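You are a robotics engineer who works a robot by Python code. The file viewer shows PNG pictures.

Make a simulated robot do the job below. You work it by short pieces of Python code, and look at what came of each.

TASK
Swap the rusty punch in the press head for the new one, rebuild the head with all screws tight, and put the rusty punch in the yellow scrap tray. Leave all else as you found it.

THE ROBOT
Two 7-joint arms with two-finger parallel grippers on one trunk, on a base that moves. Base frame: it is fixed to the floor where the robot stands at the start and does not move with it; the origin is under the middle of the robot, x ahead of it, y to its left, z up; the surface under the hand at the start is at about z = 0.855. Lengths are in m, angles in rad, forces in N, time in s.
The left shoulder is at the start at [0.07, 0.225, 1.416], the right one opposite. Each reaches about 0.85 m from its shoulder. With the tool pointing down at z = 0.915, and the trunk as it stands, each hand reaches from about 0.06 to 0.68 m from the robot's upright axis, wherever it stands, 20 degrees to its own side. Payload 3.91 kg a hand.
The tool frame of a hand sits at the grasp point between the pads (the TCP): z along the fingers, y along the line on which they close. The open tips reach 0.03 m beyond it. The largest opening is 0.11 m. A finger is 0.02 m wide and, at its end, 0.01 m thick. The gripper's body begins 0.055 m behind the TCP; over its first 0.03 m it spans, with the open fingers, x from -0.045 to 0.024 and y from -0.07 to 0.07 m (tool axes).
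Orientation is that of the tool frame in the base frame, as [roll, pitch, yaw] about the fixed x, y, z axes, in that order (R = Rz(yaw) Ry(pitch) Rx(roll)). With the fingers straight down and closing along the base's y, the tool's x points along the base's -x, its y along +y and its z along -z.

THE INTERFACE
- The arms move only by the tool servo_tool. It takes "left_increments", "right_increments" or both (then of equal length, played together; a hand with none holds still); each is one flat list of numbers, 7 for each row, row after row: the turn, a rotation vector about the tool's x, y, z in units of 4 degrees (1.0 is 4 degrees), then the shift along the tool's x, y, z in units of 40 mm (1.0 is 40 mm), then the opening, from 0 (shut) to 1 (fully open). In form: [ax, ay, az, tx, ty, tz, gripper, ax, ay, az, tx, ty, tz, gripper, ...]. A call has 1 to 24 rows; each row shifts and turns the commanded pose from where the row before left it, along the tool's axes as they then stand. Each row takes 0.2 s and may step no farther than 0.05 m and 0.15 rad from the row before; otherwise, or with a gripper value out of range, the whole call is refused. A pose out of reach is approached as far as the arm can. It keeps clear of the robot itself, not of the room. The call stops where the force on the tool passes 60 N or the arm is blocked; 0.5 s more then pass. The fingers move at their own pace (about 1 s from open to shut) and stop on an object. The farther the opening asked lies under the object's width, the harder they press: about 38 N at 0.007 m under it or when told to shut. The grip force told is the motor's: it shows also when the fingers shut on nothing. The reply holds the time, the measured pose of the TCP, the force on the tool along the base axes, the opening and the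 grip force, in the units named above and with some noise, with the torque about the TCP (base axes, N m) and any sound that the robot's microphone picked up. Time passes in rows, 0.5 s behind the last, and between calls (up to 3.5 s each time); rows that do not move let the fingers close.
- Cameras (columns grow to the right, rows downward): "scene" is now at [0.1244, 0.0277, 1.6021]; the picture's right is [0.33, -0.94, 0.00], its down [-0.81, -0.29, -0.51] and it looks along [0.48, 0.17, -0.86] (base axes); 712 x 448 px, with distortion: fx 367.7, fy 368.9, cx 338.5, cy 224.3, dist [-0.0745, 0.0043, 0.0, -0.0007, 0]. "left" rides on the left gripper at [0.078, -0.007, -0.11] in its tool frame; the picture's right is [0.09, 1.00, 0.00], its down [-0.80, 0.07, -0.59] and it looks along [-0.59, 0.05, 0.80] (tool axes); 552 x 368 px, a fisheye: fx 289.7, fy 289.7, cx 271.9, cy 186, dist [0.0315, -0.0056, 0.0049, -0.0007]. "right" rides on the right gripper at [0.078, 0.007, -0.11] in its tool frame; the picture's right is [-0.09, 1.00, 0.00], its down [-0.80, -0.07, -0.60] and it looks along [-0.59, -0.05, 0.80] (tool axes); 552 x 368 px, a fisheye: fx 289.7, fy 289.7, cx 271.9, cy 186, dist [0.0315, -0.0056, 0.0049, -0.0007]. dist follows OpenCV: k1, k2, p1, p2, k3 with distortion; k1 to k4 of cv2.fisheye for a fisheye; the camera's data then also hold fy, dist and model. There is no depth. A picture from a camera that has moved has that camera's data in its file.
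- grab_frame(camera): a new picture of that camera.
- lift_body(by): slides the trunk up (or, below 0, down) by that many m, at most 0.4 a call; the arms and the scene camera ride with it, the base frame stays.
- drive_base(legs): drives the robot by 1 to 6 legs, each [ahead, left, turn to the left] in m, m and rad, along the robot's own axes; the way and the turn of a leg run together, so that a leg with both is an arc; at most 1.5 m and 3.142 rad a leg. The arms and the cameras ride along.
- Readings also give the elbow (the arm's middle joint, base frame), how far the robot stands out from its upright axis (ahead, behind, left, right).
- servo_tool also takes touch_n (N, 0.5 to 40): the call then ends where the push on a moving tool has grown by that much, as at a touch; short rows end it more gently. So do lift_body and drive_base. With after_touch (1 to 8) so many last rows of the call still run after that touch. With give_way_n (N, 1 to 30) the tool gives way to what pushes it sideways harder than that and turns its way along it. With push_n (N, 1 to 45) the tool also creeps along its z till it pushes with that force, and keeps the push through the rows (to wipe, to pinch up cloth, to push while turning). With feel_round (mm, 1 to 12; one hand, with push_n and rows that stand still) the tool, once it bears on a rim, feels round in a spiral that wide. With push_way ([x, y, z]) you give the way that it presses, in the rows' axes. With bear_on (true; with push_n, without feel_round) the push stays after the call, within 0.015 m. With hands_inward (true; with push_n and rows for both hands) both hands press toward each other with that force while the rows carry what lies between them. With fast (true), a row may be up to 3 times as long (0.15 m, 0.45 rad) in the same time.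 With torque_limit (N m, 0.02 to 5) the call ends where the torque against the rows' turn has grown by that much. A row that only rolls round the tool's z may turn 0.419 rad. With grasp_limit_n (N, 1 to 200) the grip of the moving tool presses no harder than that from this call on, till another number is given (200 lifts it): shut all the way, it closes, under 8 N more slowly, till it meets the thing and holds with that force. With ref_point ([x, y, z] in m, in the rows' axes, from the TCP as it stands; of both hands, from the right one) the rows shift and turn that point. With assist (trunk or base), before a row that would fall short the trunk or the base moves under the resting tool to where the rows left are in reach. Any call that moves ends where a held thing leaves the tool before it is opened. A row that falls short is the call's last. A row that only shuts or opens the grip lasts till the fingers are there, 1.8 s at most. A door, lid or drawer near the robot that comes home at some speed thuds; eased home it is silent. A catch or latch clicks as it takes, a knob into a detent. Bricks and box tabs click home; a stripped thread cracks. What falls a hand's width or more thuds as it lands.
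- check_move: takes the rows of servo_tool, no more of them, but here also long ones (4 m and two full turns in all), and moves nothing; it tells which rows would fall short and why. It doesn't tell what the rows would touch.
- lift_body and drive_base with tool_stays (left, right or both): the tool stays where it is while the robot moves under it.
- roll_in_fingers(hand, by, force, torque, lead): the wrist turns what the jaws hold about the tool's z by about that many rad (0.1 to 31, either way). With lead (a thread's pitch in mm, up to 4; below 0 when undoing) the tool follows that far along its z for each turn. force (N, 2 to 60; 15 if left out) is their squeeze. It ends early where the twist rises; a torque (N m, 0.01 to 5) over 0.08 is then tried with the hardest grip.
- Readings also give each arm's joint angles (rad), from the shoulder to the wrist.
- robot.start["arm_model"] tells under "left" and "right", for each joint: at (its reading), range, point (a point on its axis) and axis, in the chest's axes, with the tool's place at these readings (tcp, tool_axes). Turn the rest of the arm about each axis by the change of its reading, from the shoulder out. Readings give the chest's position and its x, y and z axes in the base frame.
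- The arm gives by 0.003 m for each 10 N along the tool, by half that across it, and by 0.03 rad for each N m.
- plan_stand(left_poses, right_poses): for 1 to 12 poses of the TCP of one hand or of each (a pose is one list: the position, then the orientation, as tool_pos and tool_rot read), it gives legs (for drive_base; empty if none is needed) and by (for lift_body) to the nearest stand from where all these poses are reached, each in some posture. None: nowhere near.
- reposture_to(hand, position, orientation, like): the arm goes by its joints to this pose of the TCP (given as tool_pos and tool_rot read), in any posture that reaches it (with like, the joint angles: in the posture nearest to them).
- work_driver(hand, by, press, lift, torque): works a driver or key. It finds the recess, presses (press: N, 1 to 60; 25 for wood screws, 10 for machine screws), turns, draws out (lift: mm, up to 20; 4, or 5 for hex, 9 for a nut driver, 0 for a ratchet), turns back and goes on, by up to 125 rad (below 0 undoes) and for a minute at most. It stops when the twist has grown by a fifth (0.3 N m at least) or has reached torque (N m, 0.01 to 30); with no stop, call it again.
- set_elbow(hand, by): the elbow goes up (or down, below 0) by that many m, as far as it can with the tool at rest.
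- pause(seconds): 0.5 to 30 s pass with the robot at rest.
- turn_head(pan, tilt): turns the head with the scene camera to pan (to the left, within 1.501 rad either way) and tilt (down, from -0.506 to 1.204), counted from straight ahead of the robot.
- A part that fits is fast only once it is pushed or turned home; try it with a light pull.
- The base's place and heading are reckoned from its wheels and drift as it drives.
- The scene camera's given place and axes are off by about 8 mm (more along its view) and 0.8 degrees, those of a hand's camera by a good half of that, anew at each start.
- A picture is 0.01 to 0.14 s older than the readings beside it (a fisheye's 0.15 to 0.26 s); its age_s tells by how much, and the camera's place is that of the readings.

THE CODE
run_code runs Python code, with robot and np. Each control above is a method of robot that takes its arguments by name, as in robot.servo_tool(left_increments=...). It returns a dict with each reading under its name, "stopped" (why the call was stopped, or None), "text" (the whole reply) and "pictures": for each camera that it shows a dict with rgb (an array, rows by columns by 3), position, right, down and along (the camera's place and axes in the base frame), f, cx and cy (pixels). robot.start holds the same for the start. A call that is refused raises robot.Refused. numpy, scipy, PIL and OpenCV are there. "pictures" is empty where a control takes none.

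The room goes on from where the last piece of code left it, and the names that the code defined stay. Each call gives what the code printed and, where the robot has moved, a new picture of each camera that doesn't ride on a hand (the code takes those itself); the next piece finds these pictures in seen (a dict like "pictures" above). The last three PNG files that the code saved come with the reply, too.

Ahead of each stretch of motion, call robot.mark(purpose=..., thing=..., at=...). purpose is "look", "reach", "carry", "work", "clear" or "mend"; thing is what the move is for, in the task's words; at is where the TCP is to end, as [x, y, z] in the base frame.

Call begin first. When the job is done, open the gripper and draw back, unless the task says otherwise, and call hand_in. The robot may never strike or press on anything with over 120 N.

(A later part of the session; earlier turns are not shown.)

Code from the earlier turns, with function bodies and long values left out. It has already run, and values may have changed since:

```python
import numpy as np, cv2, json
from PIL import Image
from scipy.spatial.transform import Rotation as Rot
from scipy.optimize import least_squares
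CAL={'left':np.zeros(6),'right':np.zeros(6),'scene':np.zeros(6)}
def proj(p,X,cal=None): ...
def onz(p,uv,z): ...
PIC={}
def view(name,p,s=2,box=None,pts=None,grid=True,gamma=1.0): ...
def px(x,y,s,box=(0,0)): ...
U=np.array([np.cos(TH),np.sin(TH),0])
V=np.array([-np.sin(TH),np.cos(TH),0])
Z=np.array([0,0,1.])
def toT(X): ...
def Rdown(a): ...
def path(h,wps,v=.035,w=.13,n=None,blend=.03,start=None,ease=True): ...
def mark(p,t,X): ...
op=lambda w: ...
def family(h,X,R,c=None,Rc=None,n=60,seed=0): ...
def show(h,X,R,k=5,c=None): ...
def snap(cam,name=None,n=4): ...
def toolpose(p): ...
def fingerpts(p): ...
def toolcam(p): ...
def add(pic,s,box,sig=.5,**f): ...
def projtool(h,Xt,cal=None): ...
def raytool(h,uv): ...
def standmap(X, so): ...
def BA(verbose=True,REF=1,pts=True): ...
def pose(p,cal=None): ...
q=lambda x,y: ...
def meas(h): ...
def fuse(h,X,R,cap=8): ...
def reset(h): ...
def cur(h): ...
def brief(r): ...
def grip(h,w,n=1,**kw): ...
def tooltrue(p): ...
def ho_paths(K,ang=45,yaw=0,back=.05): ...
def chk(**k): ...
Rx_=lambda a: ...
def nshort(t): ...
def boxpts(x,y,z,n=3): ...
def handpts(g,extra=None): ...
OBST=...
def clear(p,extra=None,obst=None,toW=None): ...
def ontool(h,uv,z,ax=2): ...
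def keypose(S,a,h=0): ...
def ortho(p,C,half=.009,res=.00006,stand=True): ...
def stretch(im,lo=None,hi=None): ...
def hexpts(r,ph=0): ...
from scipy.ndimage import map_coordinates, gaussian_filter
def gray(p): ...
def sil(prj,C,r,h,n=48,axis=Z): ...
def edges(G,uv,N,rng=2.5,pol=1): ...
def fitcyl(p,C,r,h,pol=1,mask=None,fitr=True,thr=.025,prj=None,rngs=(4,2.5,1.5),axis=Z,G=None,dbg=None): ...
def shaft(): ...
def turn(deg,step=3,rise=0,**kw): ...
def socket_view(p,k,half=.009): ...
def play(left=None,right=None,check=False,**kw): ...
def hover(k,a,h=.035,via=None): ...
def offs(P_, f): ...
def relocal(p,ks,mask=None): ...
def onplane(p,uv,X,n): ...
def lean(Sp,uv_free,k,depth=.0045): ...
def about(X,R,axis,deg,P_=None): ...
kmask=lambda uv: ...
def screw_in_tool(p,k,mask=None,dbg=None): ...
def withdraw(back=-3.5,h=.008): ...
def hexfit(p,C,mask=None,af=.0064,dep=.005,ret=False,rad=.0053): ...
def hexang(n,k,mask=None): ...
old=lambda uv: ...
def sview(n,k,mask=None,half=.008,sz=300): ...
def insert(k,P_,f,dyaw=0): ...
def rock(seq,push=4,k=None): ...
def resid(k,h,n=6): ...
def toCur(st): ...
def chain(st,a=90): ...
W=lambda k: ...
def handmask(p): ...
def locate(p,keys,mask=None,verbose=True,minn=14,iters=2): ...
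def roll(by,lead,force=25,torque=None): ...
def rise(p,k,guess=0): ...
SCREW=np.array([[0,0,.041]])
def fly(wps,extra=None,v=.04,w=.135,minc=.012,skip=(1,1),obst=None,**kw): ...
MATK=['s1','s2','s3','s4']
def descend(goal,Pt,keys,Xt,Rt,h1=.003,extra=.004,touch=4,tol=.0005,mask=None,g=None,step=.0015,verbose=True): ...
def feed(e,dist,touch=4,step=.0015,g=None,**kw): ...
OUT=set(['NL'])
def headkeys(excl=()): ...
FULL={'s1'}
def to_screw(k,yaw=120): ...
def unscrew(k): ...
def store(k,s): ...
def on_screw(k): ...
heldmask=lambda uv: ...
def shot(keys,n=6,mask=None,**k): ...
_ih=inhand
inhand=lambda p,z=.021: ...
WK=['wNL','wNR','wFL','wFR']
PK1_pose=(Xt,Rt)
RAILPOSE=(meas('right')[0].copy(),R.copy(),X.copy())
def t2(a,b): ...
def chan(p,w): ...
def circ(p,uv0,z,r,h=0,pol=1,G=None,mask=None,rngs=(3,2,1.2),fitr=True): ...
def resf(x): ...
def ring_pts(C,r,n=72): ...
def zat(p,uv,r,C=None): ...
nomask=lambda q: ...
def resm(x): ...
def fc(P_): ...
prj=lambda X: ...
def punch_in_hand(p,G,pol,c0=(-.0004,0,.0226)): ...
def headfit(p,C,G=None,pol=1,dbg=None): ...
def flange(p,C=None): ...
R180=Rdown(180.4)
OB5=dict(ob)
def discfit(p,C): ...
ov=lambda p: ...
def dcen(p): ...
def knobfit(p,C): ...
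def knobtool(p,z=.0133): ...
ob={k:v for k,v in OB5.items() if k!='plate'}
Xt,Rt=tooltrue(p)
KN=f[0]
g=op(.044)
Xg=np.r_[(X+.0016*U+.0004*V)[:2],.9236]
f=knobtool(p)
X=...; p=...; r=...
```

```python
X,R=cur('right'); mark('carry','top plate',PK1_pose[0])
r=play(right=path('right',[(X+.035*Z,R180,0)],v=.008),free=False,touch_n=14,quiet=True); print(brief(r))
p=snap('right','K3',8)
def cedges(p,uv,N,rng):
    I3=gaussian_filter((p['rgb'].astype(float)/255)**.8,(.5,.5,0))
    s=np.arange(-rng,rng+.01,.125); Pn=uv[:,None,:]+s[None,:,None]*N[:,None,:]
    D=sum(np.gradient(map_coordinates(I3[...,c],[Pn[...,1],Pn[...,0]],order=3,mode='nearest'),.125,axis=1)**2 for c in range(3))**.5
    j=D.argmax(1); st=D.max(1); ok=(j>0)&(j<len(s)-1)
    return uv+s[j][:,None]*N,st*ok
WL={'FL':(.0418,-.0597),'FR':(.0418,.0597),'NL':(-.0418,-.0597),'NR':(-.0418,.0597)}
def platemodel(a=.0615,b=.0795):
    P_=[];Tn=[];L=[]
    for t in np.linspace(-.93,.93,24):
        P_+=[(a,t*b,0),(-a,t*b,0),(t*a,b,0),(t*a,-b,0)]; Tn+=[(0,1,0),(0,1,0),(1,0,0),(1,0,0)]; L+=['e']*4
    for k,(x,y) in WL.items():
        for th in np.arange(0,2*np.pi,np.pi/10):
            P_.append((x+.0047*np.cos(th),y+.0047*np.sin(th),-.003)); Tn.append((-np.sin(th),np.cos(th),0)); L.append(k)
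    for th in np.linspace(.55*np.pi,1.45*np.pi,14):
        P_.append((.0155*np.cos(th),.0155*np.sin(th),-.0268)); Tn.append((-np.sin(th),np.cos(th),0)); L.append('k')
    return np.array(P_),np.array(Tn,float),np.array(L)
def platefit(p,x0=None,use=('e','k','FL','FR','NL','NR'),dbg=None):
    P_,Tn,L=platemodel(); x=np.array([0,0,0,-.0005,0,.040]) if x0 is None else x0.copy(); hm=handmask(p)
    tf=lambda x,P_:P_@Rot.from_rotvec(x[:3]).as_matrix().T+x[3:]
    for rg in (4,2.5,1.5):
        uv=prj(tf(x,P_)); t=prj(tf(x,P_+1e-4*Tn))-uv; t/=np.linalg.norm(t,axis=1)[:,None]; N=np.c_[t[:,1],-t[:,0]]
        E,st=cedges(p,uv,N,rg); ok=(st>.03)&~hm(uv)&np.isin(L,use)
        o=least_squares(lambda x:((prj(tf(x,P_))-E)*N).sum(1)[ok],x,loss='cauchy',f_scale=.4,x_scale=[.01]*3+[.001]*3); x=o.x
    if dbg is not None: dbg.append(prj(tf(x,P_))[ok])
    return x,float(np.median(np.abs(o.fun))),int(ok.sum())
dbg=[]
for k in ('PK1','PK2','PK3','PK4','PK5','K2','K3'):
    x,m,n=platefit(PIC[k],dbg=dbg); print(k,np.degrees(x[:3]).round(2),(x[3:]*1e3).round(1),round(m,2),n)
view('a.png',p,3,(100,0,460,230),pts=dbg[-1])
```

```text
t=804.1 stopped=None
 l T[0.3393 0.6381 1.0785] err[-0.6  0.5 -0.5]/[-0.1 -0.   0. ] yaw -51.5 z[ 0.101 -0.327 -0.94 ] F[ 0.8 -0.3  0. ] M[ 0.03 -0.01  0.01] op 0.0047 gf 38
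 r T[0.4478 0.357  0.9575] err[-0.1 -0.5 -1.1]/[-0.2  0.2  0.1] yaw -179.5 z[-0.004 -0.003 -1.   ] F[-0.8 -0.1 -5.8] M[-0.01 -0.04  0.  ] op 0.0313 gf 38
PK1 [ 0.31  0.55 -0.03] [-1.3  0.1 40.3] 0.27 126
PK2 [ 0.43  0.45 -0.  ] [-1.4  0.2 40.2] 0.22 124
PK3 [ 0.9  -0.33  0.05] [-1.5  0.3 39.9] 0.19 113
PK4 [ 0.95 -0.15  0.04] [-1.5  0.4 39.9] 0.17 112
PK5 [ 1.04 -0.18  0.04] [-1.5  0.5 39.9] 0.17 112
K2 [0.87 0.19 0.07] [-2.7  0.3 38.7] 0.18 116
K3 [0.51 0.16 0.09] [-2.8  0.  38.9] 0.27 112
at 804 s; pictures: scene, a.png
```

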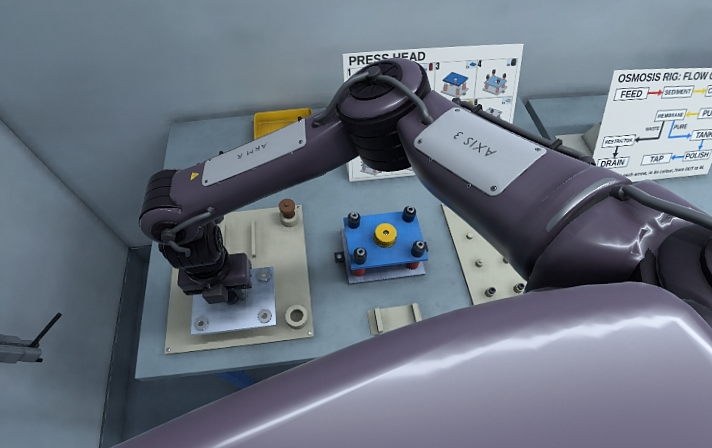

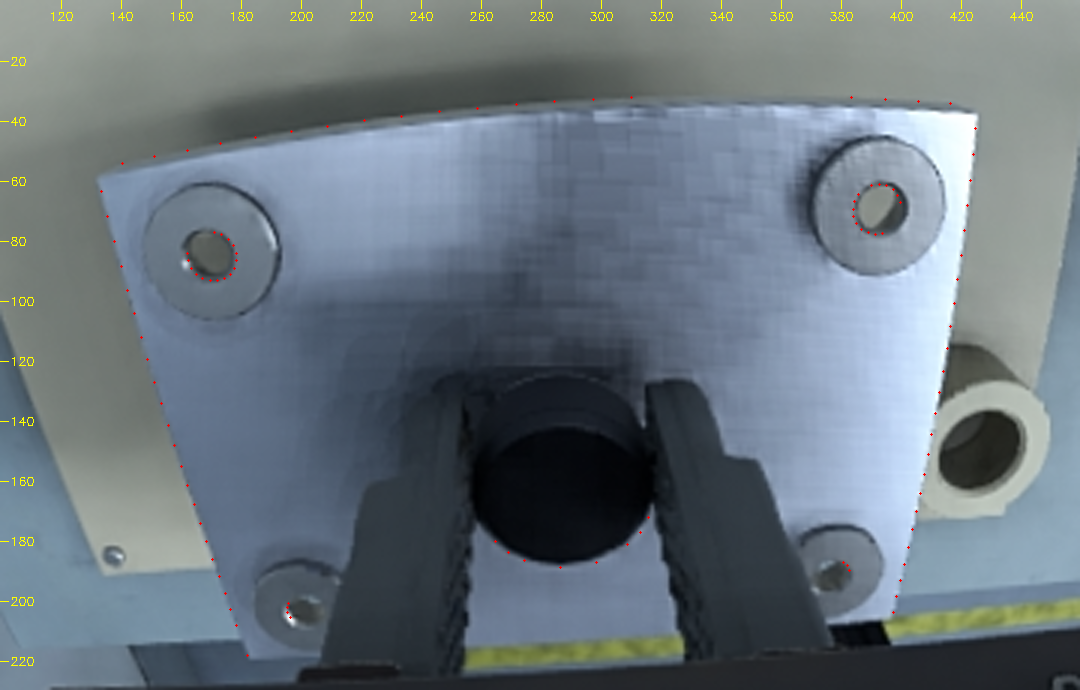

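```python
X,R=cur('right'); XS=PK1_pose[0]+.0013*U-.0011*Z; print(toT(XS), np.degrees(Rot.from_matrix(PK1_pose[1]@R180.T).as_rotvec()))
ex=boxpts((-.066,.061),(-.081,.081),(.038,.048),7)
ob={k:v for k,v in OB5.items() if k not in('plate',)}
r=fly([(np.r_[(X*.85+XS*.15)[:2],1.03],R180,0),(np.r_[(X*.15+XS*.85)[:2],1.04],R180,0),(np.r_[XS[:2],1.034],R180,0),(XS+.015*Z,R180,0)],extra=ex,obst=ob,v=.022,minc=.007)
print(brief(r))
p=snap('right','K4',8); print(platefit(p))
view('a.png',p,2.5,(0,0,552,240)); view('b.png',PIC['N6'],2.5,(0,0,552,240));view('c.png',PIC['PK2'],2.5,(0,0,552,240))
```

```text
[0.5457 0.0424 0.996 ] [-0.2029 -0.0317  0.0036]
t=808.5 stopped=None
 l T[0.3396 0.636  1.0782] err[-0.3 -1.6 -0.8]/[-0.1 -0.   0. ] yaw -51.5 z[ 0.101 -0.327 -0.94 ] F[-0.1  0.7 -0.3] M[ 0.02 -0.02  0.  ] op 0.0047 gf 38
 r T[0.5476 0.0414 1.0097] err[ 1.5 -0.8 -1. ]/[ 0.   0.2 -0. ] yaw -179.6 z[-0.004  0.001 -1.   ] F[ 0.2 -0.6 -7. ] M[ 0.02 -0.01  0.04] op 0.0313 gf 38
(array([ 0.0215,  0.0065, -0.    , -0.0004,  0.0007,  0.0388]), 0.23186040286413137, 93)
at 809 s; pictures: scene, a.png, b.png, c.png
```

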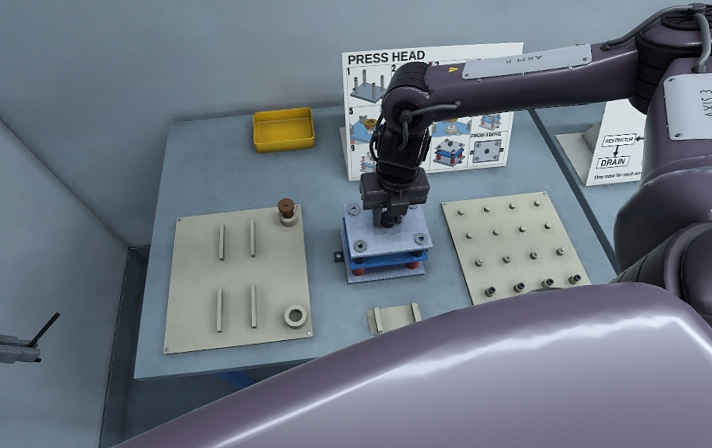

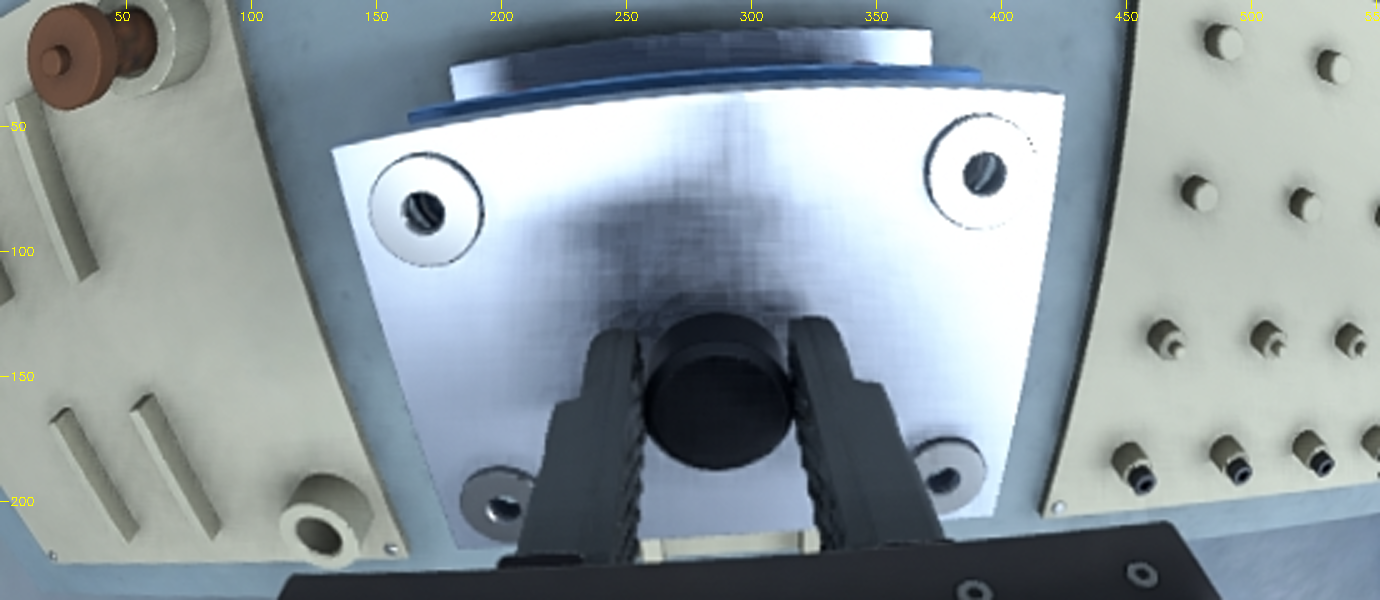

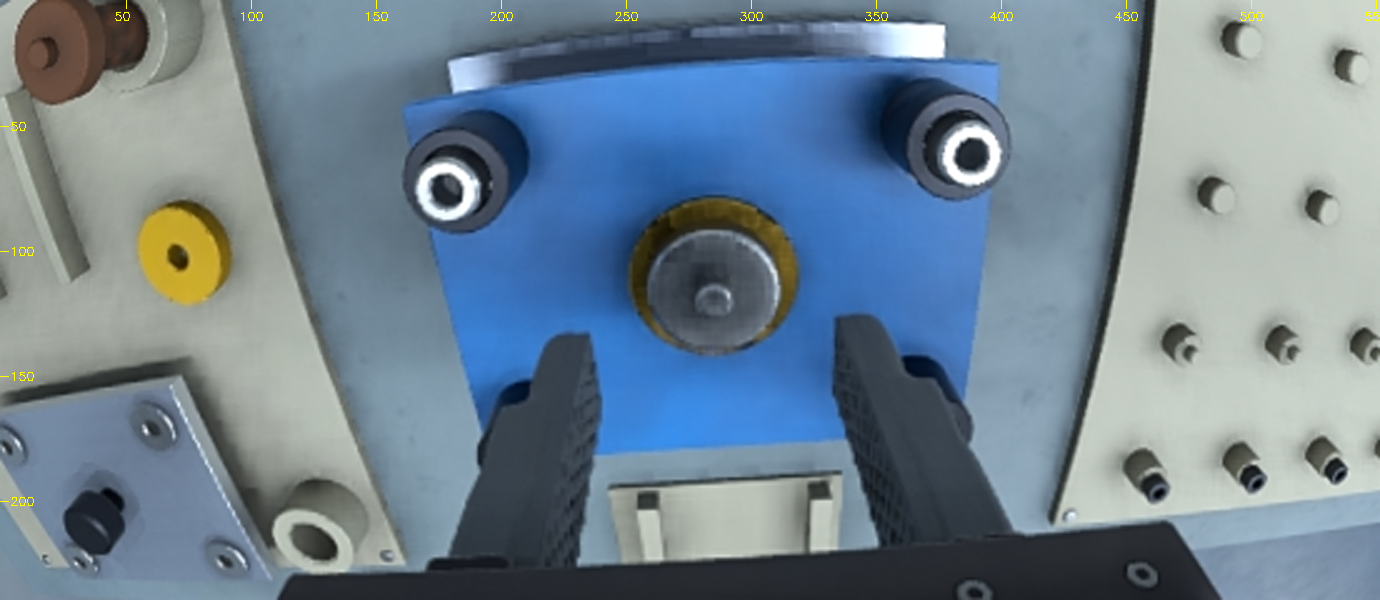

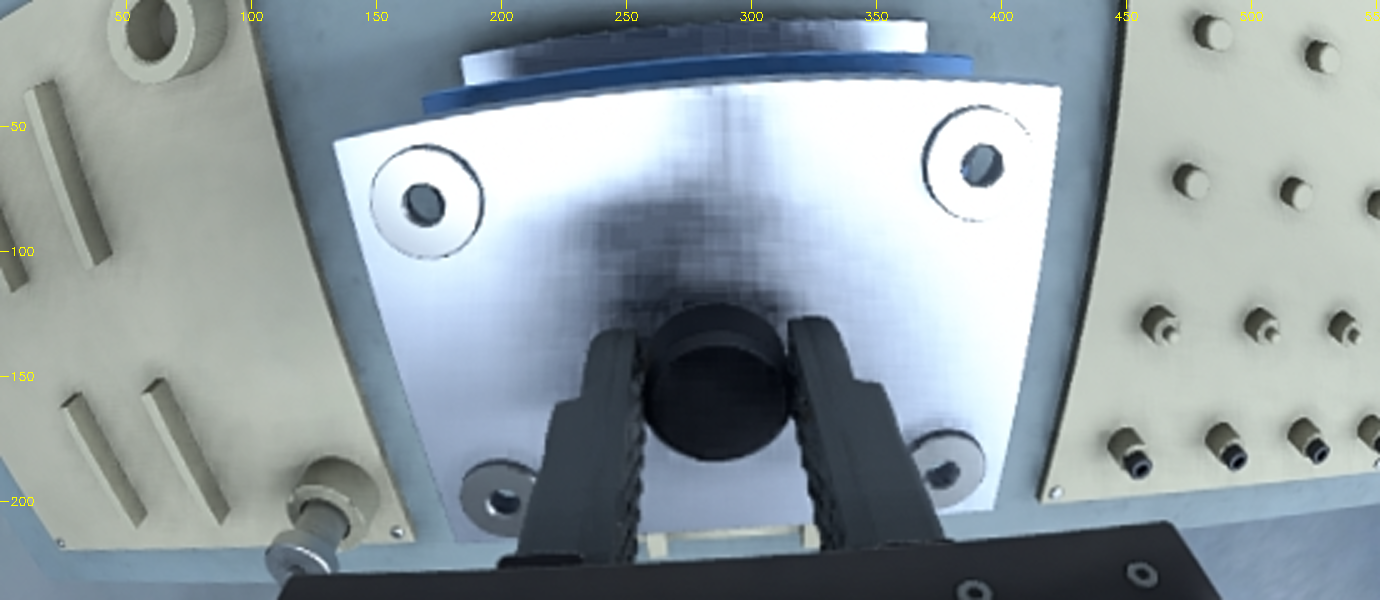

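```python
def patch_match(pa,pb,uv,mapf,half=7,rng=5):
    g=np.arange(-half,half+.01,.5); A,B=np.meshgrid(g,g); q=np.c_[A.ravel()+uv[0],B.ravel()+uv[1]]
    Ga,Gb=gray(pa),gray(pb); a=map_coordinates(Ga,[q[:,1],q[:,0]],order=3,mode='nearest'); a=(a-a.mean())/a.std()
    q2=mapf(q); c=mapf(np.array([uv]))[0]
    def r(s):
        b=map_coordinates(Gb,[q2[:,1]+s[1],q2[:,0]+s[0]],order=1,mode='nearest'); return a-(b-b.mean())/max(b.std(),1e-6)
    best=min(((np.mean(r((i,j))**2),i,j) for i in range(-rng,rng+1) for j in range(-rng,rng+1)))
    o=least_squares(r,np.array(best[1:],float)+.01,diff_step=None,x_scale=1,method='lm')
    return c+o.x,1-np.mean(o.fun**2)/2
def track(pa,pb,feats,verbose=True,half=7):
    pb['d']=np.zeros(6); A=[];B=[]
    for uv,z in feats:
        uvb,ncc=patch_match(pa,pb,np.array(uv,float),lambda q:proj(pb,np.atleast_2d(onz(pa,q,z))),half=half)
        if ncc>.85: A.append(onz(pa,np.array(uv,float),z)); B.append(uvb)
    A=np.array(A);B=np.array(B)
    res=lambda d:np.r_[((proj(pb,A,CAL[pb['cam']]+d)-B)/.2).ravel(),d/np.array([.002]*3+[.002]*3)]
    o=least_squares(res,np.zeros(6),x_scale=.001,loss='soft_l1',f_scale=1.5); pb['d']=o.x
    X,R=tooltrue(pb)
    if verbose: print(' track n',len(A),'res',np.abs(o.fun[:-6]*.2).round(1).reshape(-1,2).max(1),'TCP',toT(X),'vs cmd',(toT(X-cur(pb['cam'])[0])*1e3).round(1))
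    return X,R
view('a.png',PIC['PK1'],2.5,(0,0,552,240))
print(toT(tooltrue(PIC['PK1'])[0]),toT(PK1_pose[0]),PIC['PK1'].get('d'))
```

```text
[0.5444 0.0424 0.9971] [0.5444 0.0424 0.9971] [ 0.0001 -0.0005 -0.001   0.0009 -0.0009  0.0005]
at 809 s; pictures: a.png
```

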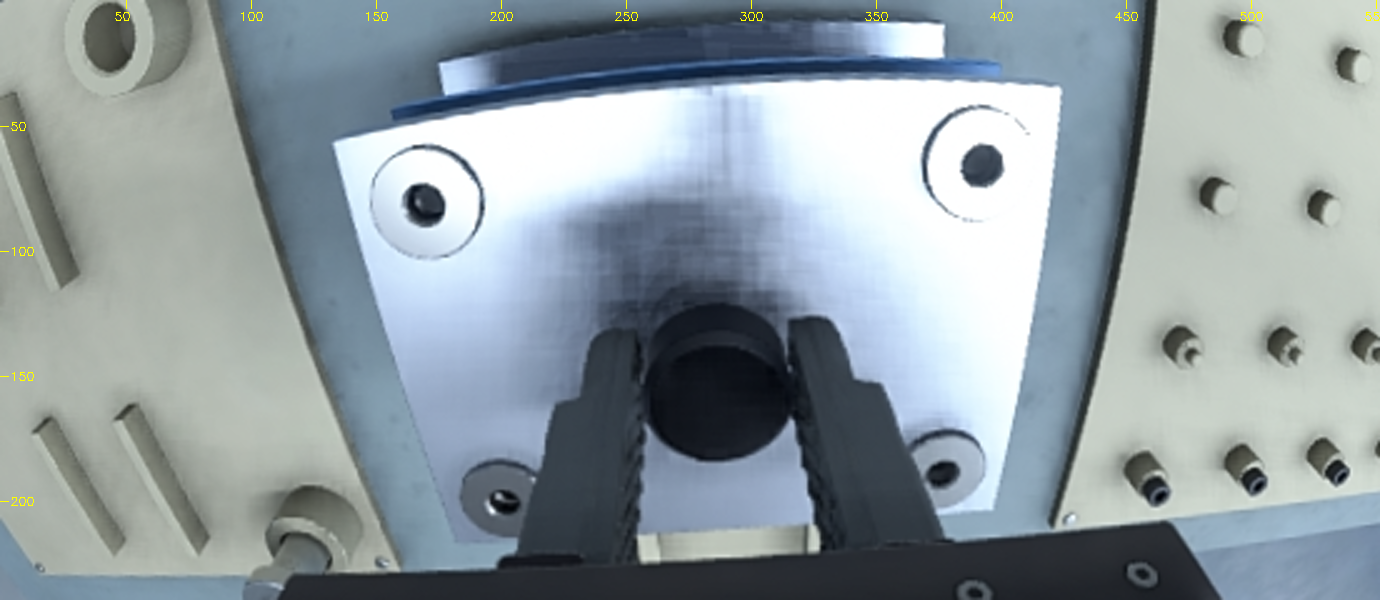

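```python
PK1=PIC['PK1']
SF=[(px(x,y,2.5),z) for x,y,z in [(1244,38,.862),(1353,65,.862),(1218,196,.862),(1324,208,.862),(1183,347,.866),(1285,347,.866),(1148,478,.872),(1247,470,.872),(1068,518,.858),(443,64,.865),(942,24,.865),(68,280,.868),(128,412,.872),(48,425,.872),(200,545,.868),(116,548,.868),(384,562,.858),(40,567,.858)]]
def platetrack(pb):
    F=[((334,143),.040),((1061,88),.040),((384,178),.037),((470,178),.037),((430,250),.037),((930,165),.037),((980,112),.037),((470,480),.037),((970,445),.037),((500,466),.037),((716,458),.0133),((665,435),.0133),((768,435),.0133),((716,308),.0273),((993,507),.040)]
    A=[];B=[]
    for xy,z in F:
        uv=px(*xy,2.5); ub,ncc=patch_match(PK1,pb,uv,lambda q:q+np.array([0,3.]),half=5)
        if ncc>.85: A.append(ontool('right',uv,z)); B.append(ub)
    A=np.array(A);B=np.array(B); c=np.array([0,0,.045])
    tf=lambda x,P_:(P_-c)@Rot.from_rotvec(x[:3]).as_matrix().T+c+x[3:]
    o=least_squares(lambda x:np.r_[(prj(tf(x,A))-B).ravel()/.25,x[:3]/.01],np.zeros(6),loss='soft_l1',x_scale=[.01]*3+[.001]*3)
    print(' plate in hand n',len(A),np.degrees(o.x[:3]).round(2),(o.x[3:]*1e3).round(2),np.abs(o.fun[:-3]*.25).reshape(-1,2).max(1).round(1)); return o.x
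def plate_err(pb):
    Xt,Rt=track(PK1,pb,SF); x=platetrack(pb); X0,R0p=tooltrue(PK1); c=np.array([0,0,.045])
    e=(X0+R0p@c)-(Xt+Rt@(c+x[3:])); dR=Rot.from_matrix(R0p@(Rt@Rot.from_rotvec(x[:3]).as_matrix()).T).as_rotvec()
    print(' plate to go',(toT(e)*1e3).round(2),'turn',np.degrees(toT(dR)).round(2)); return e,dR
plate_err(PIC['PK2'])
e,dR=plate_err(PIC['K4'])
```

```text
track n 16 res [0.  0.  0.  0.  0.1 0.2 0.  0.1 0.1 0.1 0.2 0.1 0.4 0.1 0.2 0.1] TCP [0.5451 0.0424 1.0198] vs cmd [-0.9  0.2  9.1]
 plate in hand n 15 [-0.11  0.07 -0.01] [ 0.01 -0.03  0.06] [0.  0.  0.  0.1 0.1 0.1 0.1 0.2 0.  0.2 0.2 0.6 0.1 0.1 0. ]
 plate to go [ -0.69  -0.36 -22.68] turn [-0.25 -0.02 -0.  ]
 track n 18 res [0.  0.  0.  0.  0.  0.1 0.1 0.1 5.  0.1 0.1 0.2 0.2 0.3 0.2 0.2 5.4 0.1] TCP [0.5483 0.0416 1.0097] vs cmd [ 2.2 -0.6 -1. ]
 plate in hand n 15 [-0.08  0.31  0.06] [-1.28  0.   -1.35] [0.1 0.1 0.3 0.8 1.1 0.1 0.7 0.2 0.2 0.1 0.7 0.9 0.2 0.6 0.1]
 plate to go [ -2.4    0.66 -13.97] turn [-0.06 -0.    0.05]
at 809 s; pictures: none, as the robot has not moved
```

```python
X,R=cur('right'); X1=X+np.r_[e[:2]*.85,-.0045]
r=play(right=path('right',[(np.r_[X1[:2],X1[2]+.002],R,0),(X1,R,0)],v=.004,blend=.002),free=False,quiet=True); print(brief(r))
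p=snap('right','K5',8); e,dR=plate_err(p)
```

```text
t=810.1 stopped=None
 l T[0.3396 0.6358 1.0783] err[-0.3 -1.9 -0.7]/[-0.1 -0.   0. ] yaw -51.5 z[ 0.101 -0.327 -0.94 ] F[-1.   0.6 -0.3] M[ 0.01 -0.04  0.  ] op 0.0047 gf 38
 r T[0.5431 0.0413 1.0041] err[-0.9 -1.4 -2.1]/[ 0.   0.2 -0.1] yaw -179.7 z[-0.004  0.001 -1.   ] F[ 0.1 -1.3 -5.9] M[-0.02 -0.02 -0.01] op 0.0313 gf 38
 track n 18 res [0.1 0.  0.1 0.  0.1 0.1 0.1 0.1 4.  0.1 0.  0.  0.1 0.1 0.1 0.  4.4 0.2] TCP [0.5447 0.0408 1.0044] vs cmd [ 0.7 -1.9 -1.8]
 plate in hand n 15 [-0.11  0.32  0.06] [-1.32 -0.01 -1.32] [0.1 0.  0.3 0.1 1.1 0.2 0.8 0.2 0.2 0.1 0.4 0.8 0.2 1.4 0.1]
 plate to go [ 1.21  1.42 -8.67] turn [-0.04  0.05  0.07]
at 810 s; pictures: scene
```

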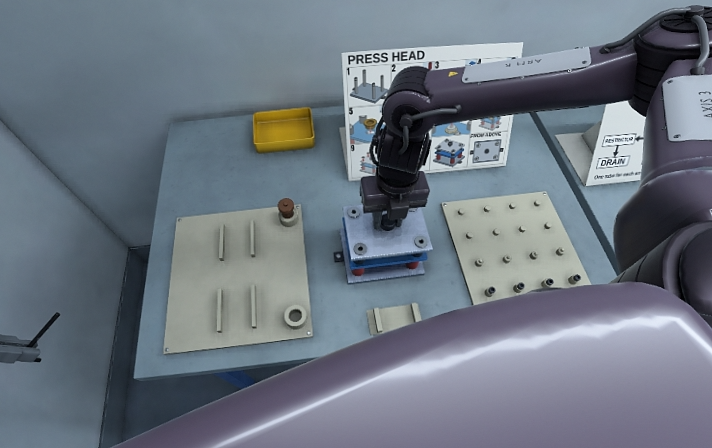

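```python
X,R=cur('right'); X1=X+np.r_[e[:2]*.55,-.0006]
r=play(right=[((X+X1)/2,R,0),(X1,R,0)],free=False,quiet=True); print(brief(r))
p=snap('right','K6',8); e,dR=plate_err(p)
if np.linalg.norm(e[:2])<.0011:
    r=feed(e*.5,-e[2]+.005,touch=9,step=.0012); print(brief(r))
    p=snap('right','K7',8); e,dR=plate_err(p); view('a.png',p,2.5,(0,0,552,240))
```

```text
t=810.6 stopped=None
 l T[0.3396 0.6358 1.0783] err[-0.3 -1.9 -0.7]/[-0.1 -0.   0. ] yaw -51.5 z[ 0.101 -0.327 -0.94 ] F[-1.   0.1 -0.7] M[-0.   -0.04 -0.03] op 0.0047 gf 38
 r T[0.5432 0.0432 1.0053] err[-1.5 -0.3 -0.3]/[ 0.   0.2 -0. ] yaw -179.6 z[-0.004  0.001 -1.   ] F[ 0.3 -0.6 -7. ] M[-0.03  0.01 -0.01] op 0.0313 gf 38
 track n 18 res [0.1 0.  0.1 0.  0.1 0.1 0.  0.1 4.8 0.1 0.  0.  0.1 0.2 0.1 0.2 5.  0.1] TCP [0.5439 0.0417 1.0048] vs cmd [-0.8 -1.8 -0.9]
 plate in hand n 15 [-0.11  0.32  0.06] [-1.32  0.   -1.31] [0.1 0.  0.3 0.1 1.1 0.1 0.8 0.2 0.2 0.  0.3 0.8 0.3 0.5 0.1]
 plate to go [ 1.98  0.52 -9.  ] turn [-0.02  0.04  0.08]
at 811 s; pictures: scene
```

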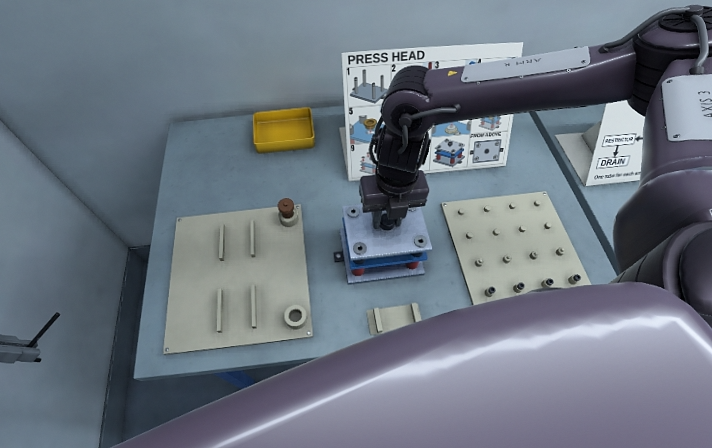

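```python
r=feed(.0013*U+.0004*V,.0135,touch=9,step=.0011); print(brief(r))
p=snap('right','K7',8); e,dR=plate_err(p); view('a.png',p,2.5,(0,0,552,240))
```

```text
feed stopped in row 13  F [-0.6 -1.8 -7.1] went 0.0095
t=813.7 stopped=stopped in row 13 (right hand): the force on the tool changed by as much as was asked; the commanded pose now lies on the row's line, as far along as the tool got
 l T[0.3397 0.6354 1.0785] err[-0.2 -2.2 -0.5]/[0. 0. 0.] yaw -51.5 z[ 0.1   -0.325 -0.94 ] F[ 0.1 -0.4 -0.3] M[-0.04 -0.02  0.02] op 0.0047 gf 38
 r T[0.5457 0.042  0.9961] err[-0.3 -1.9  0. ]/[-0.1  0.3 -0. ] yaw -179.6 z[-0.006 -0.002 -1.   ] F[-0.6 -1.8 -7.1] M[-0.08 -0.04  0.02] op 0.0313 gf 38
 track n 18 res [0.1 0.1 0.1 0.  0.  0.1 0.1 0.  0.8 0.  0.1 0.1 0.  0.1 0.1 0.1 0.8 0.3] TCP [0.5465 0.0424 0.9958] vs cmd [ 0.5 -1.5 -0.3]
 plate in hand n 15 [-0.15  0.31  0.01] [-1.37  0.02 -1.24] [0.1 0.1 0.2 0.1 0.7 0.2 0.2 0.2 0.2 0.2 0.3 0.6 0.2 0.4 0.1]
 plate to go [-0.48 -0.05  0.04] turn [ 0.11 -0.04 -0.  ]
at 814 s; pictures: scene, a.png
```

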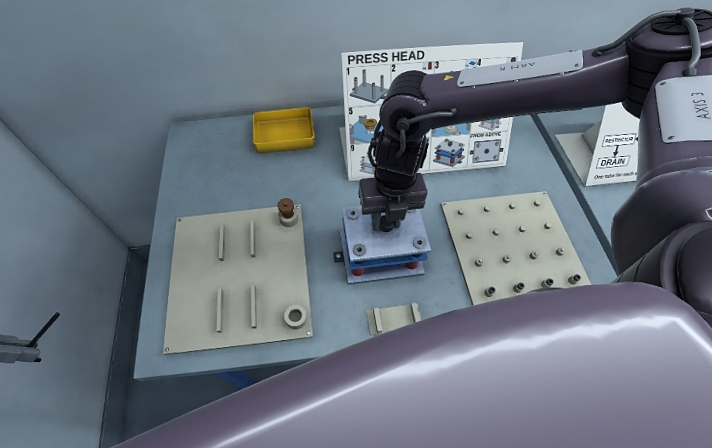

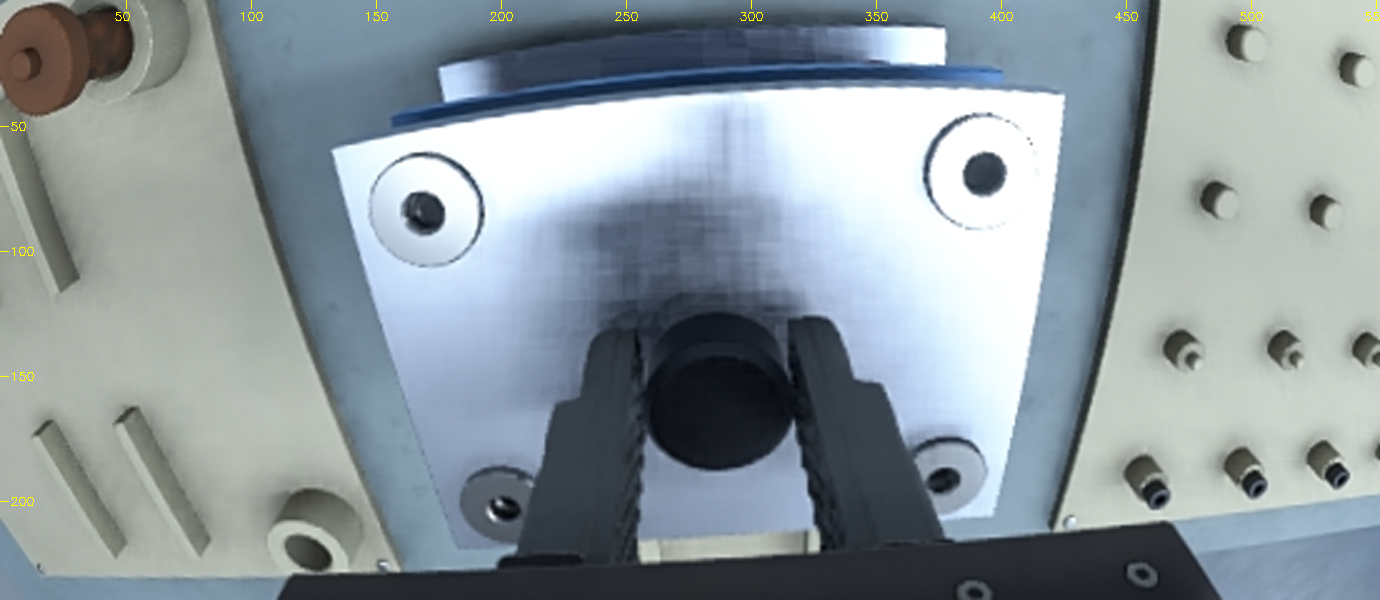

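```python
X,R=cur('right'); X1=X-.0003*U-.0008*V
r=play(right=[(X1-.0008*Z,R,0),(X1-.0016*Z,R,0),(X1-.0022*Z,R,0),(X1-.0022*Z,R,0)],free=False,quiet=True); print(brief(r))
mark('clear','top plate',X+.03*Z); X1=X1-.0015*Z
r=play(right=[(X1,R,op(.037)),(X1+.001*Z,R,op(.046)),(X1+.002*Z,R,op(.046))],free=False,quiet=True); print(brief(r))
p=snap('right','K8',8); e,dR=plate_err(p)
for k,q in PIC.items():
    if q['cam']=='right' and q.get('stand')==2 and k.startswith('R') and 'ST' in q and k!='R70' and int(k[1:])<125:
        Xt,Rt=tooltrue(q); xt=toT(Rt[:,0]); print(k,'t',q['ST']['time_s'],toT(Xt).round(4),'yaw %.0f'%(np.degrees(np.arctan2(-xt[1],-xt[0]))%360),'op',q['ST']['right_opening'])
print(MATK,WK,SCREW.shape,type(OUT),OUT if not callable(OUT) else '',FULL)
```

```text
t=814.6 stopped=None
 l T[0.3391 0.636  1.0784] err[-0.8 -1.7 -0.6]/[-0.1 -0.   0. ] yaw -51.5 z[ 0.101 -0.327 -0.94 ] F[-0.5 -0.3 -0.3] M[-0.01 -0.02  0.  ] op 0.0047 gf 38
 r T[0.5462 0.0428 0.9963] err[ 0.5 -0.3  2.4]/[-0.1  0.2 -0. ] yaw -179.6 z[-0.004 -0.002 -1.   ] F[ 0.1 -0.1 -1.5] M[-0.03  0.02 -0.02] op 0.0313 gf 39
t=817.0 stopped=None
 l T[0.3393 0.6361 1.0782] err[-0.6 -1.5 -0.8]/[-0.1 -0.   0. ] yaw -51.5 z[ 0.101 -0.327 -0.94 ] F[-0.  -0.3 -0.2] M[-0.02  0.03 -0.02] op 0.0047 gf 38
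 r T[0.545  0.0444 0.9977] err[-0.7  1.3  1.1]/[-0.1  0.3 -0. ] yaw -179.6 z[-0.006 -0.002 -1.   ] F[ 0.2 -0.2  0.4] M[ 0.01 -0.05  0.01] op 0.0465 gf 0
 track n 18 res [0.1 0.  0.1 0.  0.1 0.  0.1 0.  0.3 0.  0.  0.1 0.  0.1 0.1 0.2 0.5 0.1] TCP [0.5447 0.0436 0.9968] vs cmd [-1.   0.5  0.2]
 plate in hand n 13 [-0.22  0.46 -0.08] [-0.21  1.43 -0.14] [0.2 0.  0.4 0.3 0.6 1.9 0.1 0.2 0.6 0.1 0.3 2.3 0.5]
 plate to go [0.13 0.08 0.12] turn [ 0.1   0.16 -0.06]
R52 t 93.8 [0.5191 0.1247 1.0903] yaw 21 op 0.0295
R53 t 97.9 [0.5016 0.1025 1.0202] yaw 110 op 0.0247
R57 t 99.2 [0.5014 0.1008 0.9946] yaw 110 op 0.0217
R58 t 100.6 [0.5018 0.1013 0.9914] yaw 110 op 0.0176
R59 t 135.8 [0.5014 0.1029 0.9939] yaw 289 op 0.0208
R60 t 202.8 [0.5006 0.1029 1.0005] yaw 318 op 0.0206
R61 t 231.9 [0.5016 0.1026 1.0007] yaw 318 op 0.0118
R62 t 234.2 [0.5009 0.1013 1.0232] yaw 318 op 0.0118
R63 t 238.6 [ 0.414  -0.1651  0.9352] yaw 215 op 0.0118
R64 t 240.1 [ 0.416  -0.1665  0.9151] yaw 215 op 0.0118
R65 t 242.9 [ 0.4152 -0.1667  0.9044] yaw 215 op 0.0118
R66 t 248.2 [ 0.5018 -0.0164  1.0209] yaw 120 op 0.0221
R67 t 249.5 [ 0.5008 -0.0173  0.9949] yaw 120 op 0.0221
R68 t 250.4 [ 0.5019 -0.0171  0.9917] yaw 120 op 0.0189
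R69 t 321.6 [ 0.5018 -0.0175  0.9974] yaw 300 op 0.0209
R71 t 392.3 [ 0.416  -0.2315  0.9338] yaw 215 op 0.0116
R72 t 393.2 [ 0.4157 -0.2347  0.9191] yaw 215 op 0.0116
R73 t 396.5 [ 0.4157 -0.2317  0.9041] yaw 215 op 0.0116
R74 t 401.6 [0.5858 0.1029 1.023 ] yaw 120 op 0.0217
R75 t 403.6 [0.5851 0.1016 0.9918] yaw 120 op 0.0217
R76 t 404.5 [0.5861 0.1019 0.992 ] yaw 120 op 0.0188
R77 t 475.8 [0.5849 0.1025 0.9968] yaw 320 op 0.0208
R78 t 541.6 [0.5857 0.103  1.0032] yaw 310 op 0.0119
R79 t 547.6 [ 0.4179 -0.2977  0.9364] yaw 215 op 0.0119
R80 t 549.3 [ 0.4168 -0.2978  0.9159] yaw 215 op 0.0119
R81 t 550.2 [ 0.4136 -0.3003  0.9159] yaw 215 op 0.0119
R82 t 552.9 [ 0.4151 -0.3008  0.904 ] yaw 215 op 0.0119
R83 t 558.3 [ 0.5854 -0.0152  1.0194] yaw 120 op 0.0212
R84 t 559.6 [ 0.588  -0.0169  0.9947] yaw 120 op 0.0212
R85 t 560.4 [ 0.5869 -0.0175  0.9949] yaw 120 op 0.0212
R86 t 562.0 [ 0.5865 -0.0177  0.9948] yaw 120 op 0.0191
R87 t 634.4 [ 0.5857 -0.0164  0.9992] yaw 300 op 0.0207
R88 t 689.0 [ 0.5853 -0.0176  0.9991] yaw 290 op 0.012
R89 t 694.5 [ 0.4188 -0.3633  0.9342] yaw 215 op 0.012
R90 t 695.7 [ 0.4165 -0.3636  0.9164] yaw 215 op 0.012
R91 t 696.4 [ 0.4164 -0.3647  0.9149] yaw 215 op 0.012
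R92 t 698.1 [ 0.4177 -0.3663  0.9111] yaw 215 op 0.0119
R93 t 706.1 [0.5434 0.0441 1.037 ] yaw 180 op 0.0497
R94 t 707.9 [0.5435 0.04   0.9989] yaw 180 op 0.0419
R95 t 708.5 [0.5432 0.0405 0.9986] yaw 180 op 0.0419
R96 t 710.2 [0.5444 0.0424 0.9971] yaw 180 op 0.0316
R107 t 729.0 [0.543  0.0431 0.9675] yaw 180 op 0.0544
R109 t 731.0 [0.5429 0.042  0.9679] yaw 180 op 0.043
R116 t 743.9 [0.5443 0.044  0.9826] yaw 180 op 0.0441
R118 t 745.9 [0.5429 0.0426 0.957 ] yaw 180 op 0.0458
R120 t 747.3 [0.5437 0.0415 0.9569] yaw 180 op 0.0354
R122 t 749.3 [0.5448 0.0419 0.9801] yaw 180 op 0.0354
['s1', 's2', 's3', 's4'] ['wNL', 'wNR', 'wFL', 'wFR'] (1, 3) <class 'set'> {'FR', 'NR', 'NL', 'FL'} {'s4', 's3', 's2', 's1'}
at 817 s; pictures: scene
```

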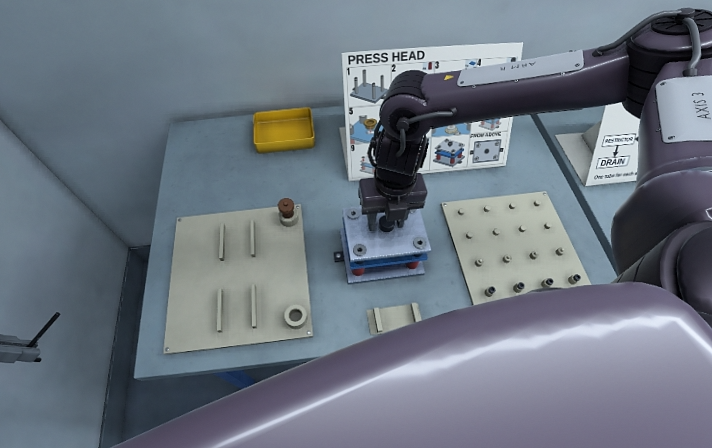

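```python
X,R=cur('right'); R215=Rdown(215); g=op(.024)
OBH={'head':((0.477,0.611),(-0.04,0.131),(0.85,0.969)),'knob':OBST['knob'],'board':OBST['board'],'mat':((.38,.66),(-.41,-.125),(.85,.882))}
def to_holder(s,first):
    X,R=cur('right'); H=W('h'+s); g=op(.024); mark('reach','screw',H+.025*Z)
    wps=first+[(np.r_[(H*.8+X*.2)[:2],1.0] if s!='s1' else np.r_[(H*.85+X*.15)[:2],1.015],R215,g),(H+.075*Z,R215,g),(H+.046*Z,R215,g)]
    r=fly(wps,obst=OBH,v=.04,minc=.006,skip=(3,0)); print(brief(r).split('\n')[2])
    p=snap('right',None,6); PIC['H'+s]=p; Xt,Rt=tooltrue(p)
    f=fitcyl(p,H,.0064,.008,mask=handmask(p),rngs=(5,3,1.5)); print(' head',toT(f[0]),np.round(f[1:],4),'in tool',(Rt.T@(f[0]-Xt)).round(4))
    return p,Xt,Rt,f[0]
r=play(right=path('right',[(X+.032*Z,R,op(.046))],v=.016,ease=False),free=False,quiet=True)
p=snap('right','K9',8); view('a.png',p,2.5,(0,0,552,240))
p,Xt,Rt,H=to_holder('s4',[(X+.04*Z-.03*V,R,op(.04))])
view('b.png',p,4,(150,10,430,240),pts=proj(p,ring_pts(H,.0064,24)))
```

```text
r T[ 0.4153 -0.3672  0.9259] err[-0.8 -0.8 -0.5]/[ 0.2  0.2 -0.1] yaw -145.2 z[-0.004  0.006 -1.   ] F[-0.4 -0.1 -0.4] M[ 0.02 -0.01  0.03] op 0.0238 gf 0
 head [ 0.4152 -0.364   0.8807] [ 0.0063 50.      0.1254] in tool [ 0.0013 -0.0011  0.0448]
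at 822 s; pictures: scene, a.png, b.png
```

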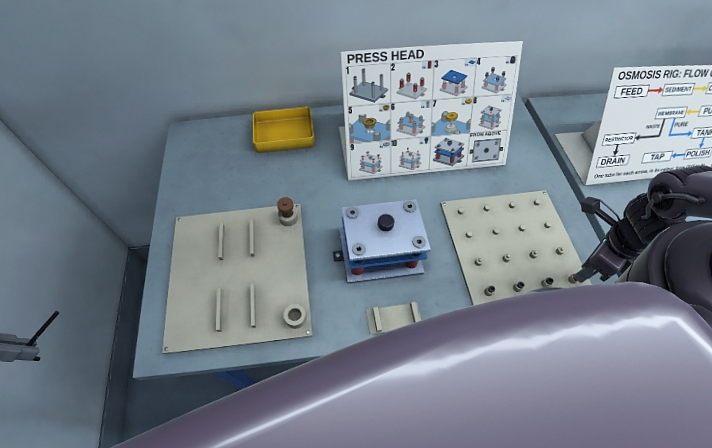

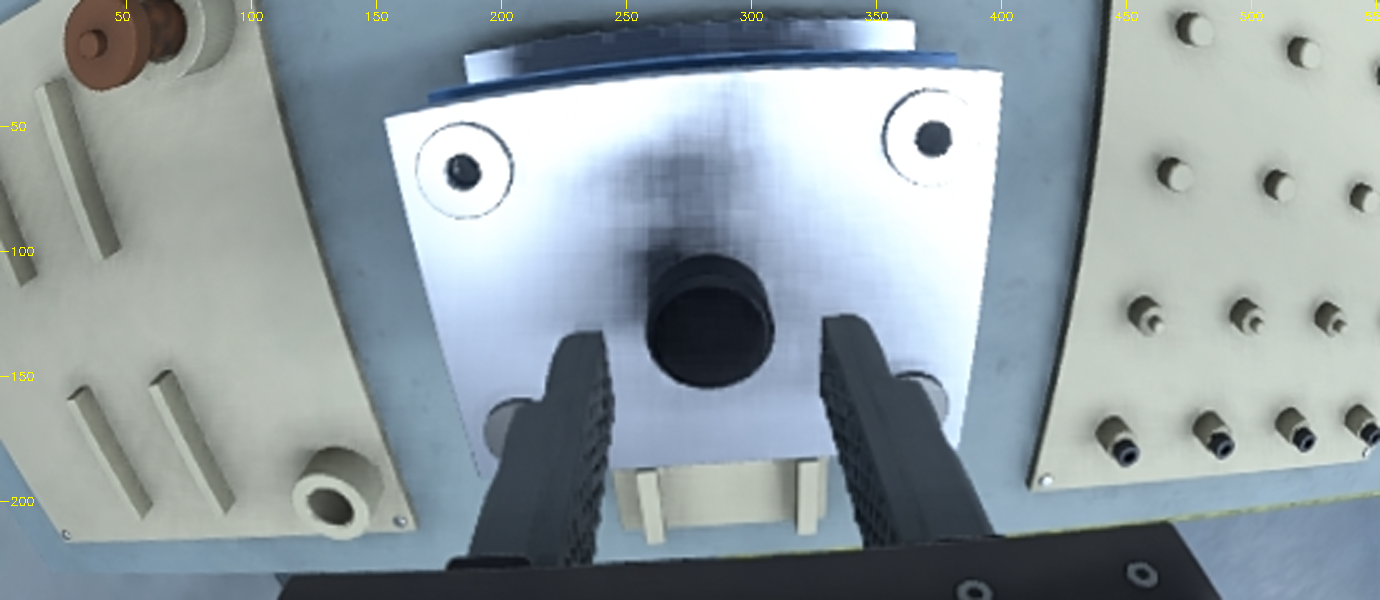

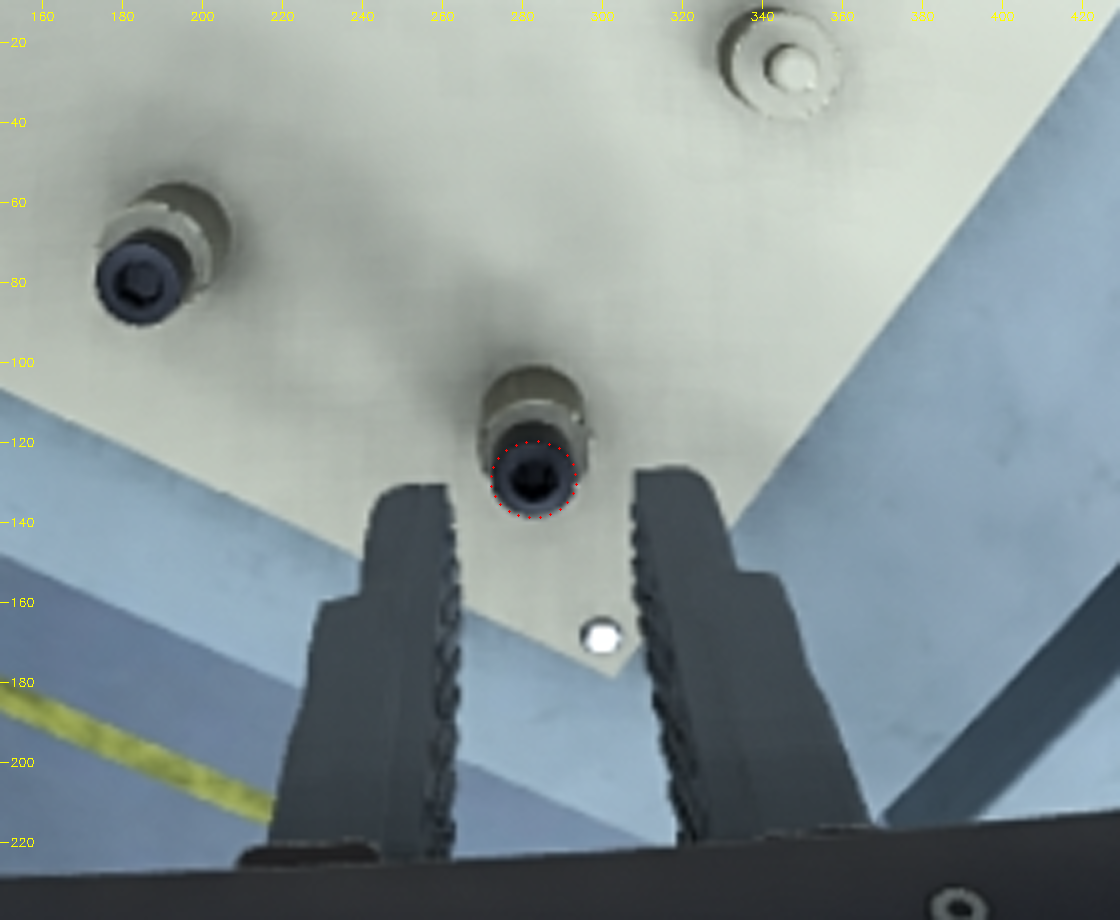

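```python
def take_screw(H,Xt,Rt,zt=.0243):
    X,R=cur('right'); g=op(.021)
    Xg=X+(H+zt*Z-Xt)
    r=play(right=path('right',[(np.r_[Xg[:2],Xg[2]+.010],R,g),(Xg,R,g)],v=.009,blend=.004),free=False,touch_n=5,quiet=True)
    if r['stopped']: print(brief(r)); return None
    p=snap('right',None,6); Xt,Rt=tooltrue(p); f=fitcyl(p,H,.0064,.008,mask=handmask(p),rngs=(5,3,1.5)); pt=Rt.T@(f[0]-Xt); print(' head in tool',pt.round(4),np.round(f[1:],4),'z',Xt[2].round(4))
    X,R=cur('right'); X1=X+.75*(Rt@np.r_[pt[:2],0])+np.clip(zt-pt[2],-.001,.001)*.7*Z
    r=play(right=[(X1,R,op(.017)),(X1,R,op(.017))],free=False,quiet=True) if np.linalg.norm(pt[:2])>.0012 else None
    if r:
        p=snap('right',None,6); Xt,Rt=tooltrue(p); f=fitcyl(p,H,.0064,.008,mask=handmask(p),rngs=(5,3,1.5)); pt=Rt.T@(f[0]-Xt); print(' head in tool',pt.round(4),np.round(f[1:],4),'z',Xt[2].round(4))
        X1=X1+.5*(Rt@np.r_[pt[:2],0])
    r=play(right=[(X1,R,op(.015)),(X1,R,0),(X1,R,0),(X1,R,0)],free=False,quiet=True,grasp_limit_n=200); print(brief(r).split('\n')[2])
    p=snap('right',None,6); Xt,Rt=tooltrue(p); zh=Xt[2]-H[2]; ih=_ih(p,zh); print(' gripped: head z_tool %.4f'%zh,ih)
    return p,zh
p,zh=take_screw(H,Xt,Rt)
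view('a.png',p,10,(250,110,320,185),gamma=.6)
```

```text
head in tool [-0.0009 -0.0011  0.026 ] [ 0.0063 34.      0.3179] z 0.9067
 head in tool [0.     0.0009 0.0257] [ 0.0061 34.      0.2973] z 0.9064
 r T[ 0.4159 -0.3665  0.9047] err[ 0.3 -2.  -0.5]/[ 0.  -0.2 -0.2] yaw -145.3 z[ 0.002  0.002 -1.   ] F[ 1.8 -1.8 -0.1] M[-0.05 -0.06  0.  ] op 0.0117 gf 38
 gripped: head z_tool 0.0254 (array([285.884 , 149.6894]), array([-0.0015, -0.0002,  0.0254]), (14, 0.10768451632143171))
at 825 s; pictures: scene, a.png
```

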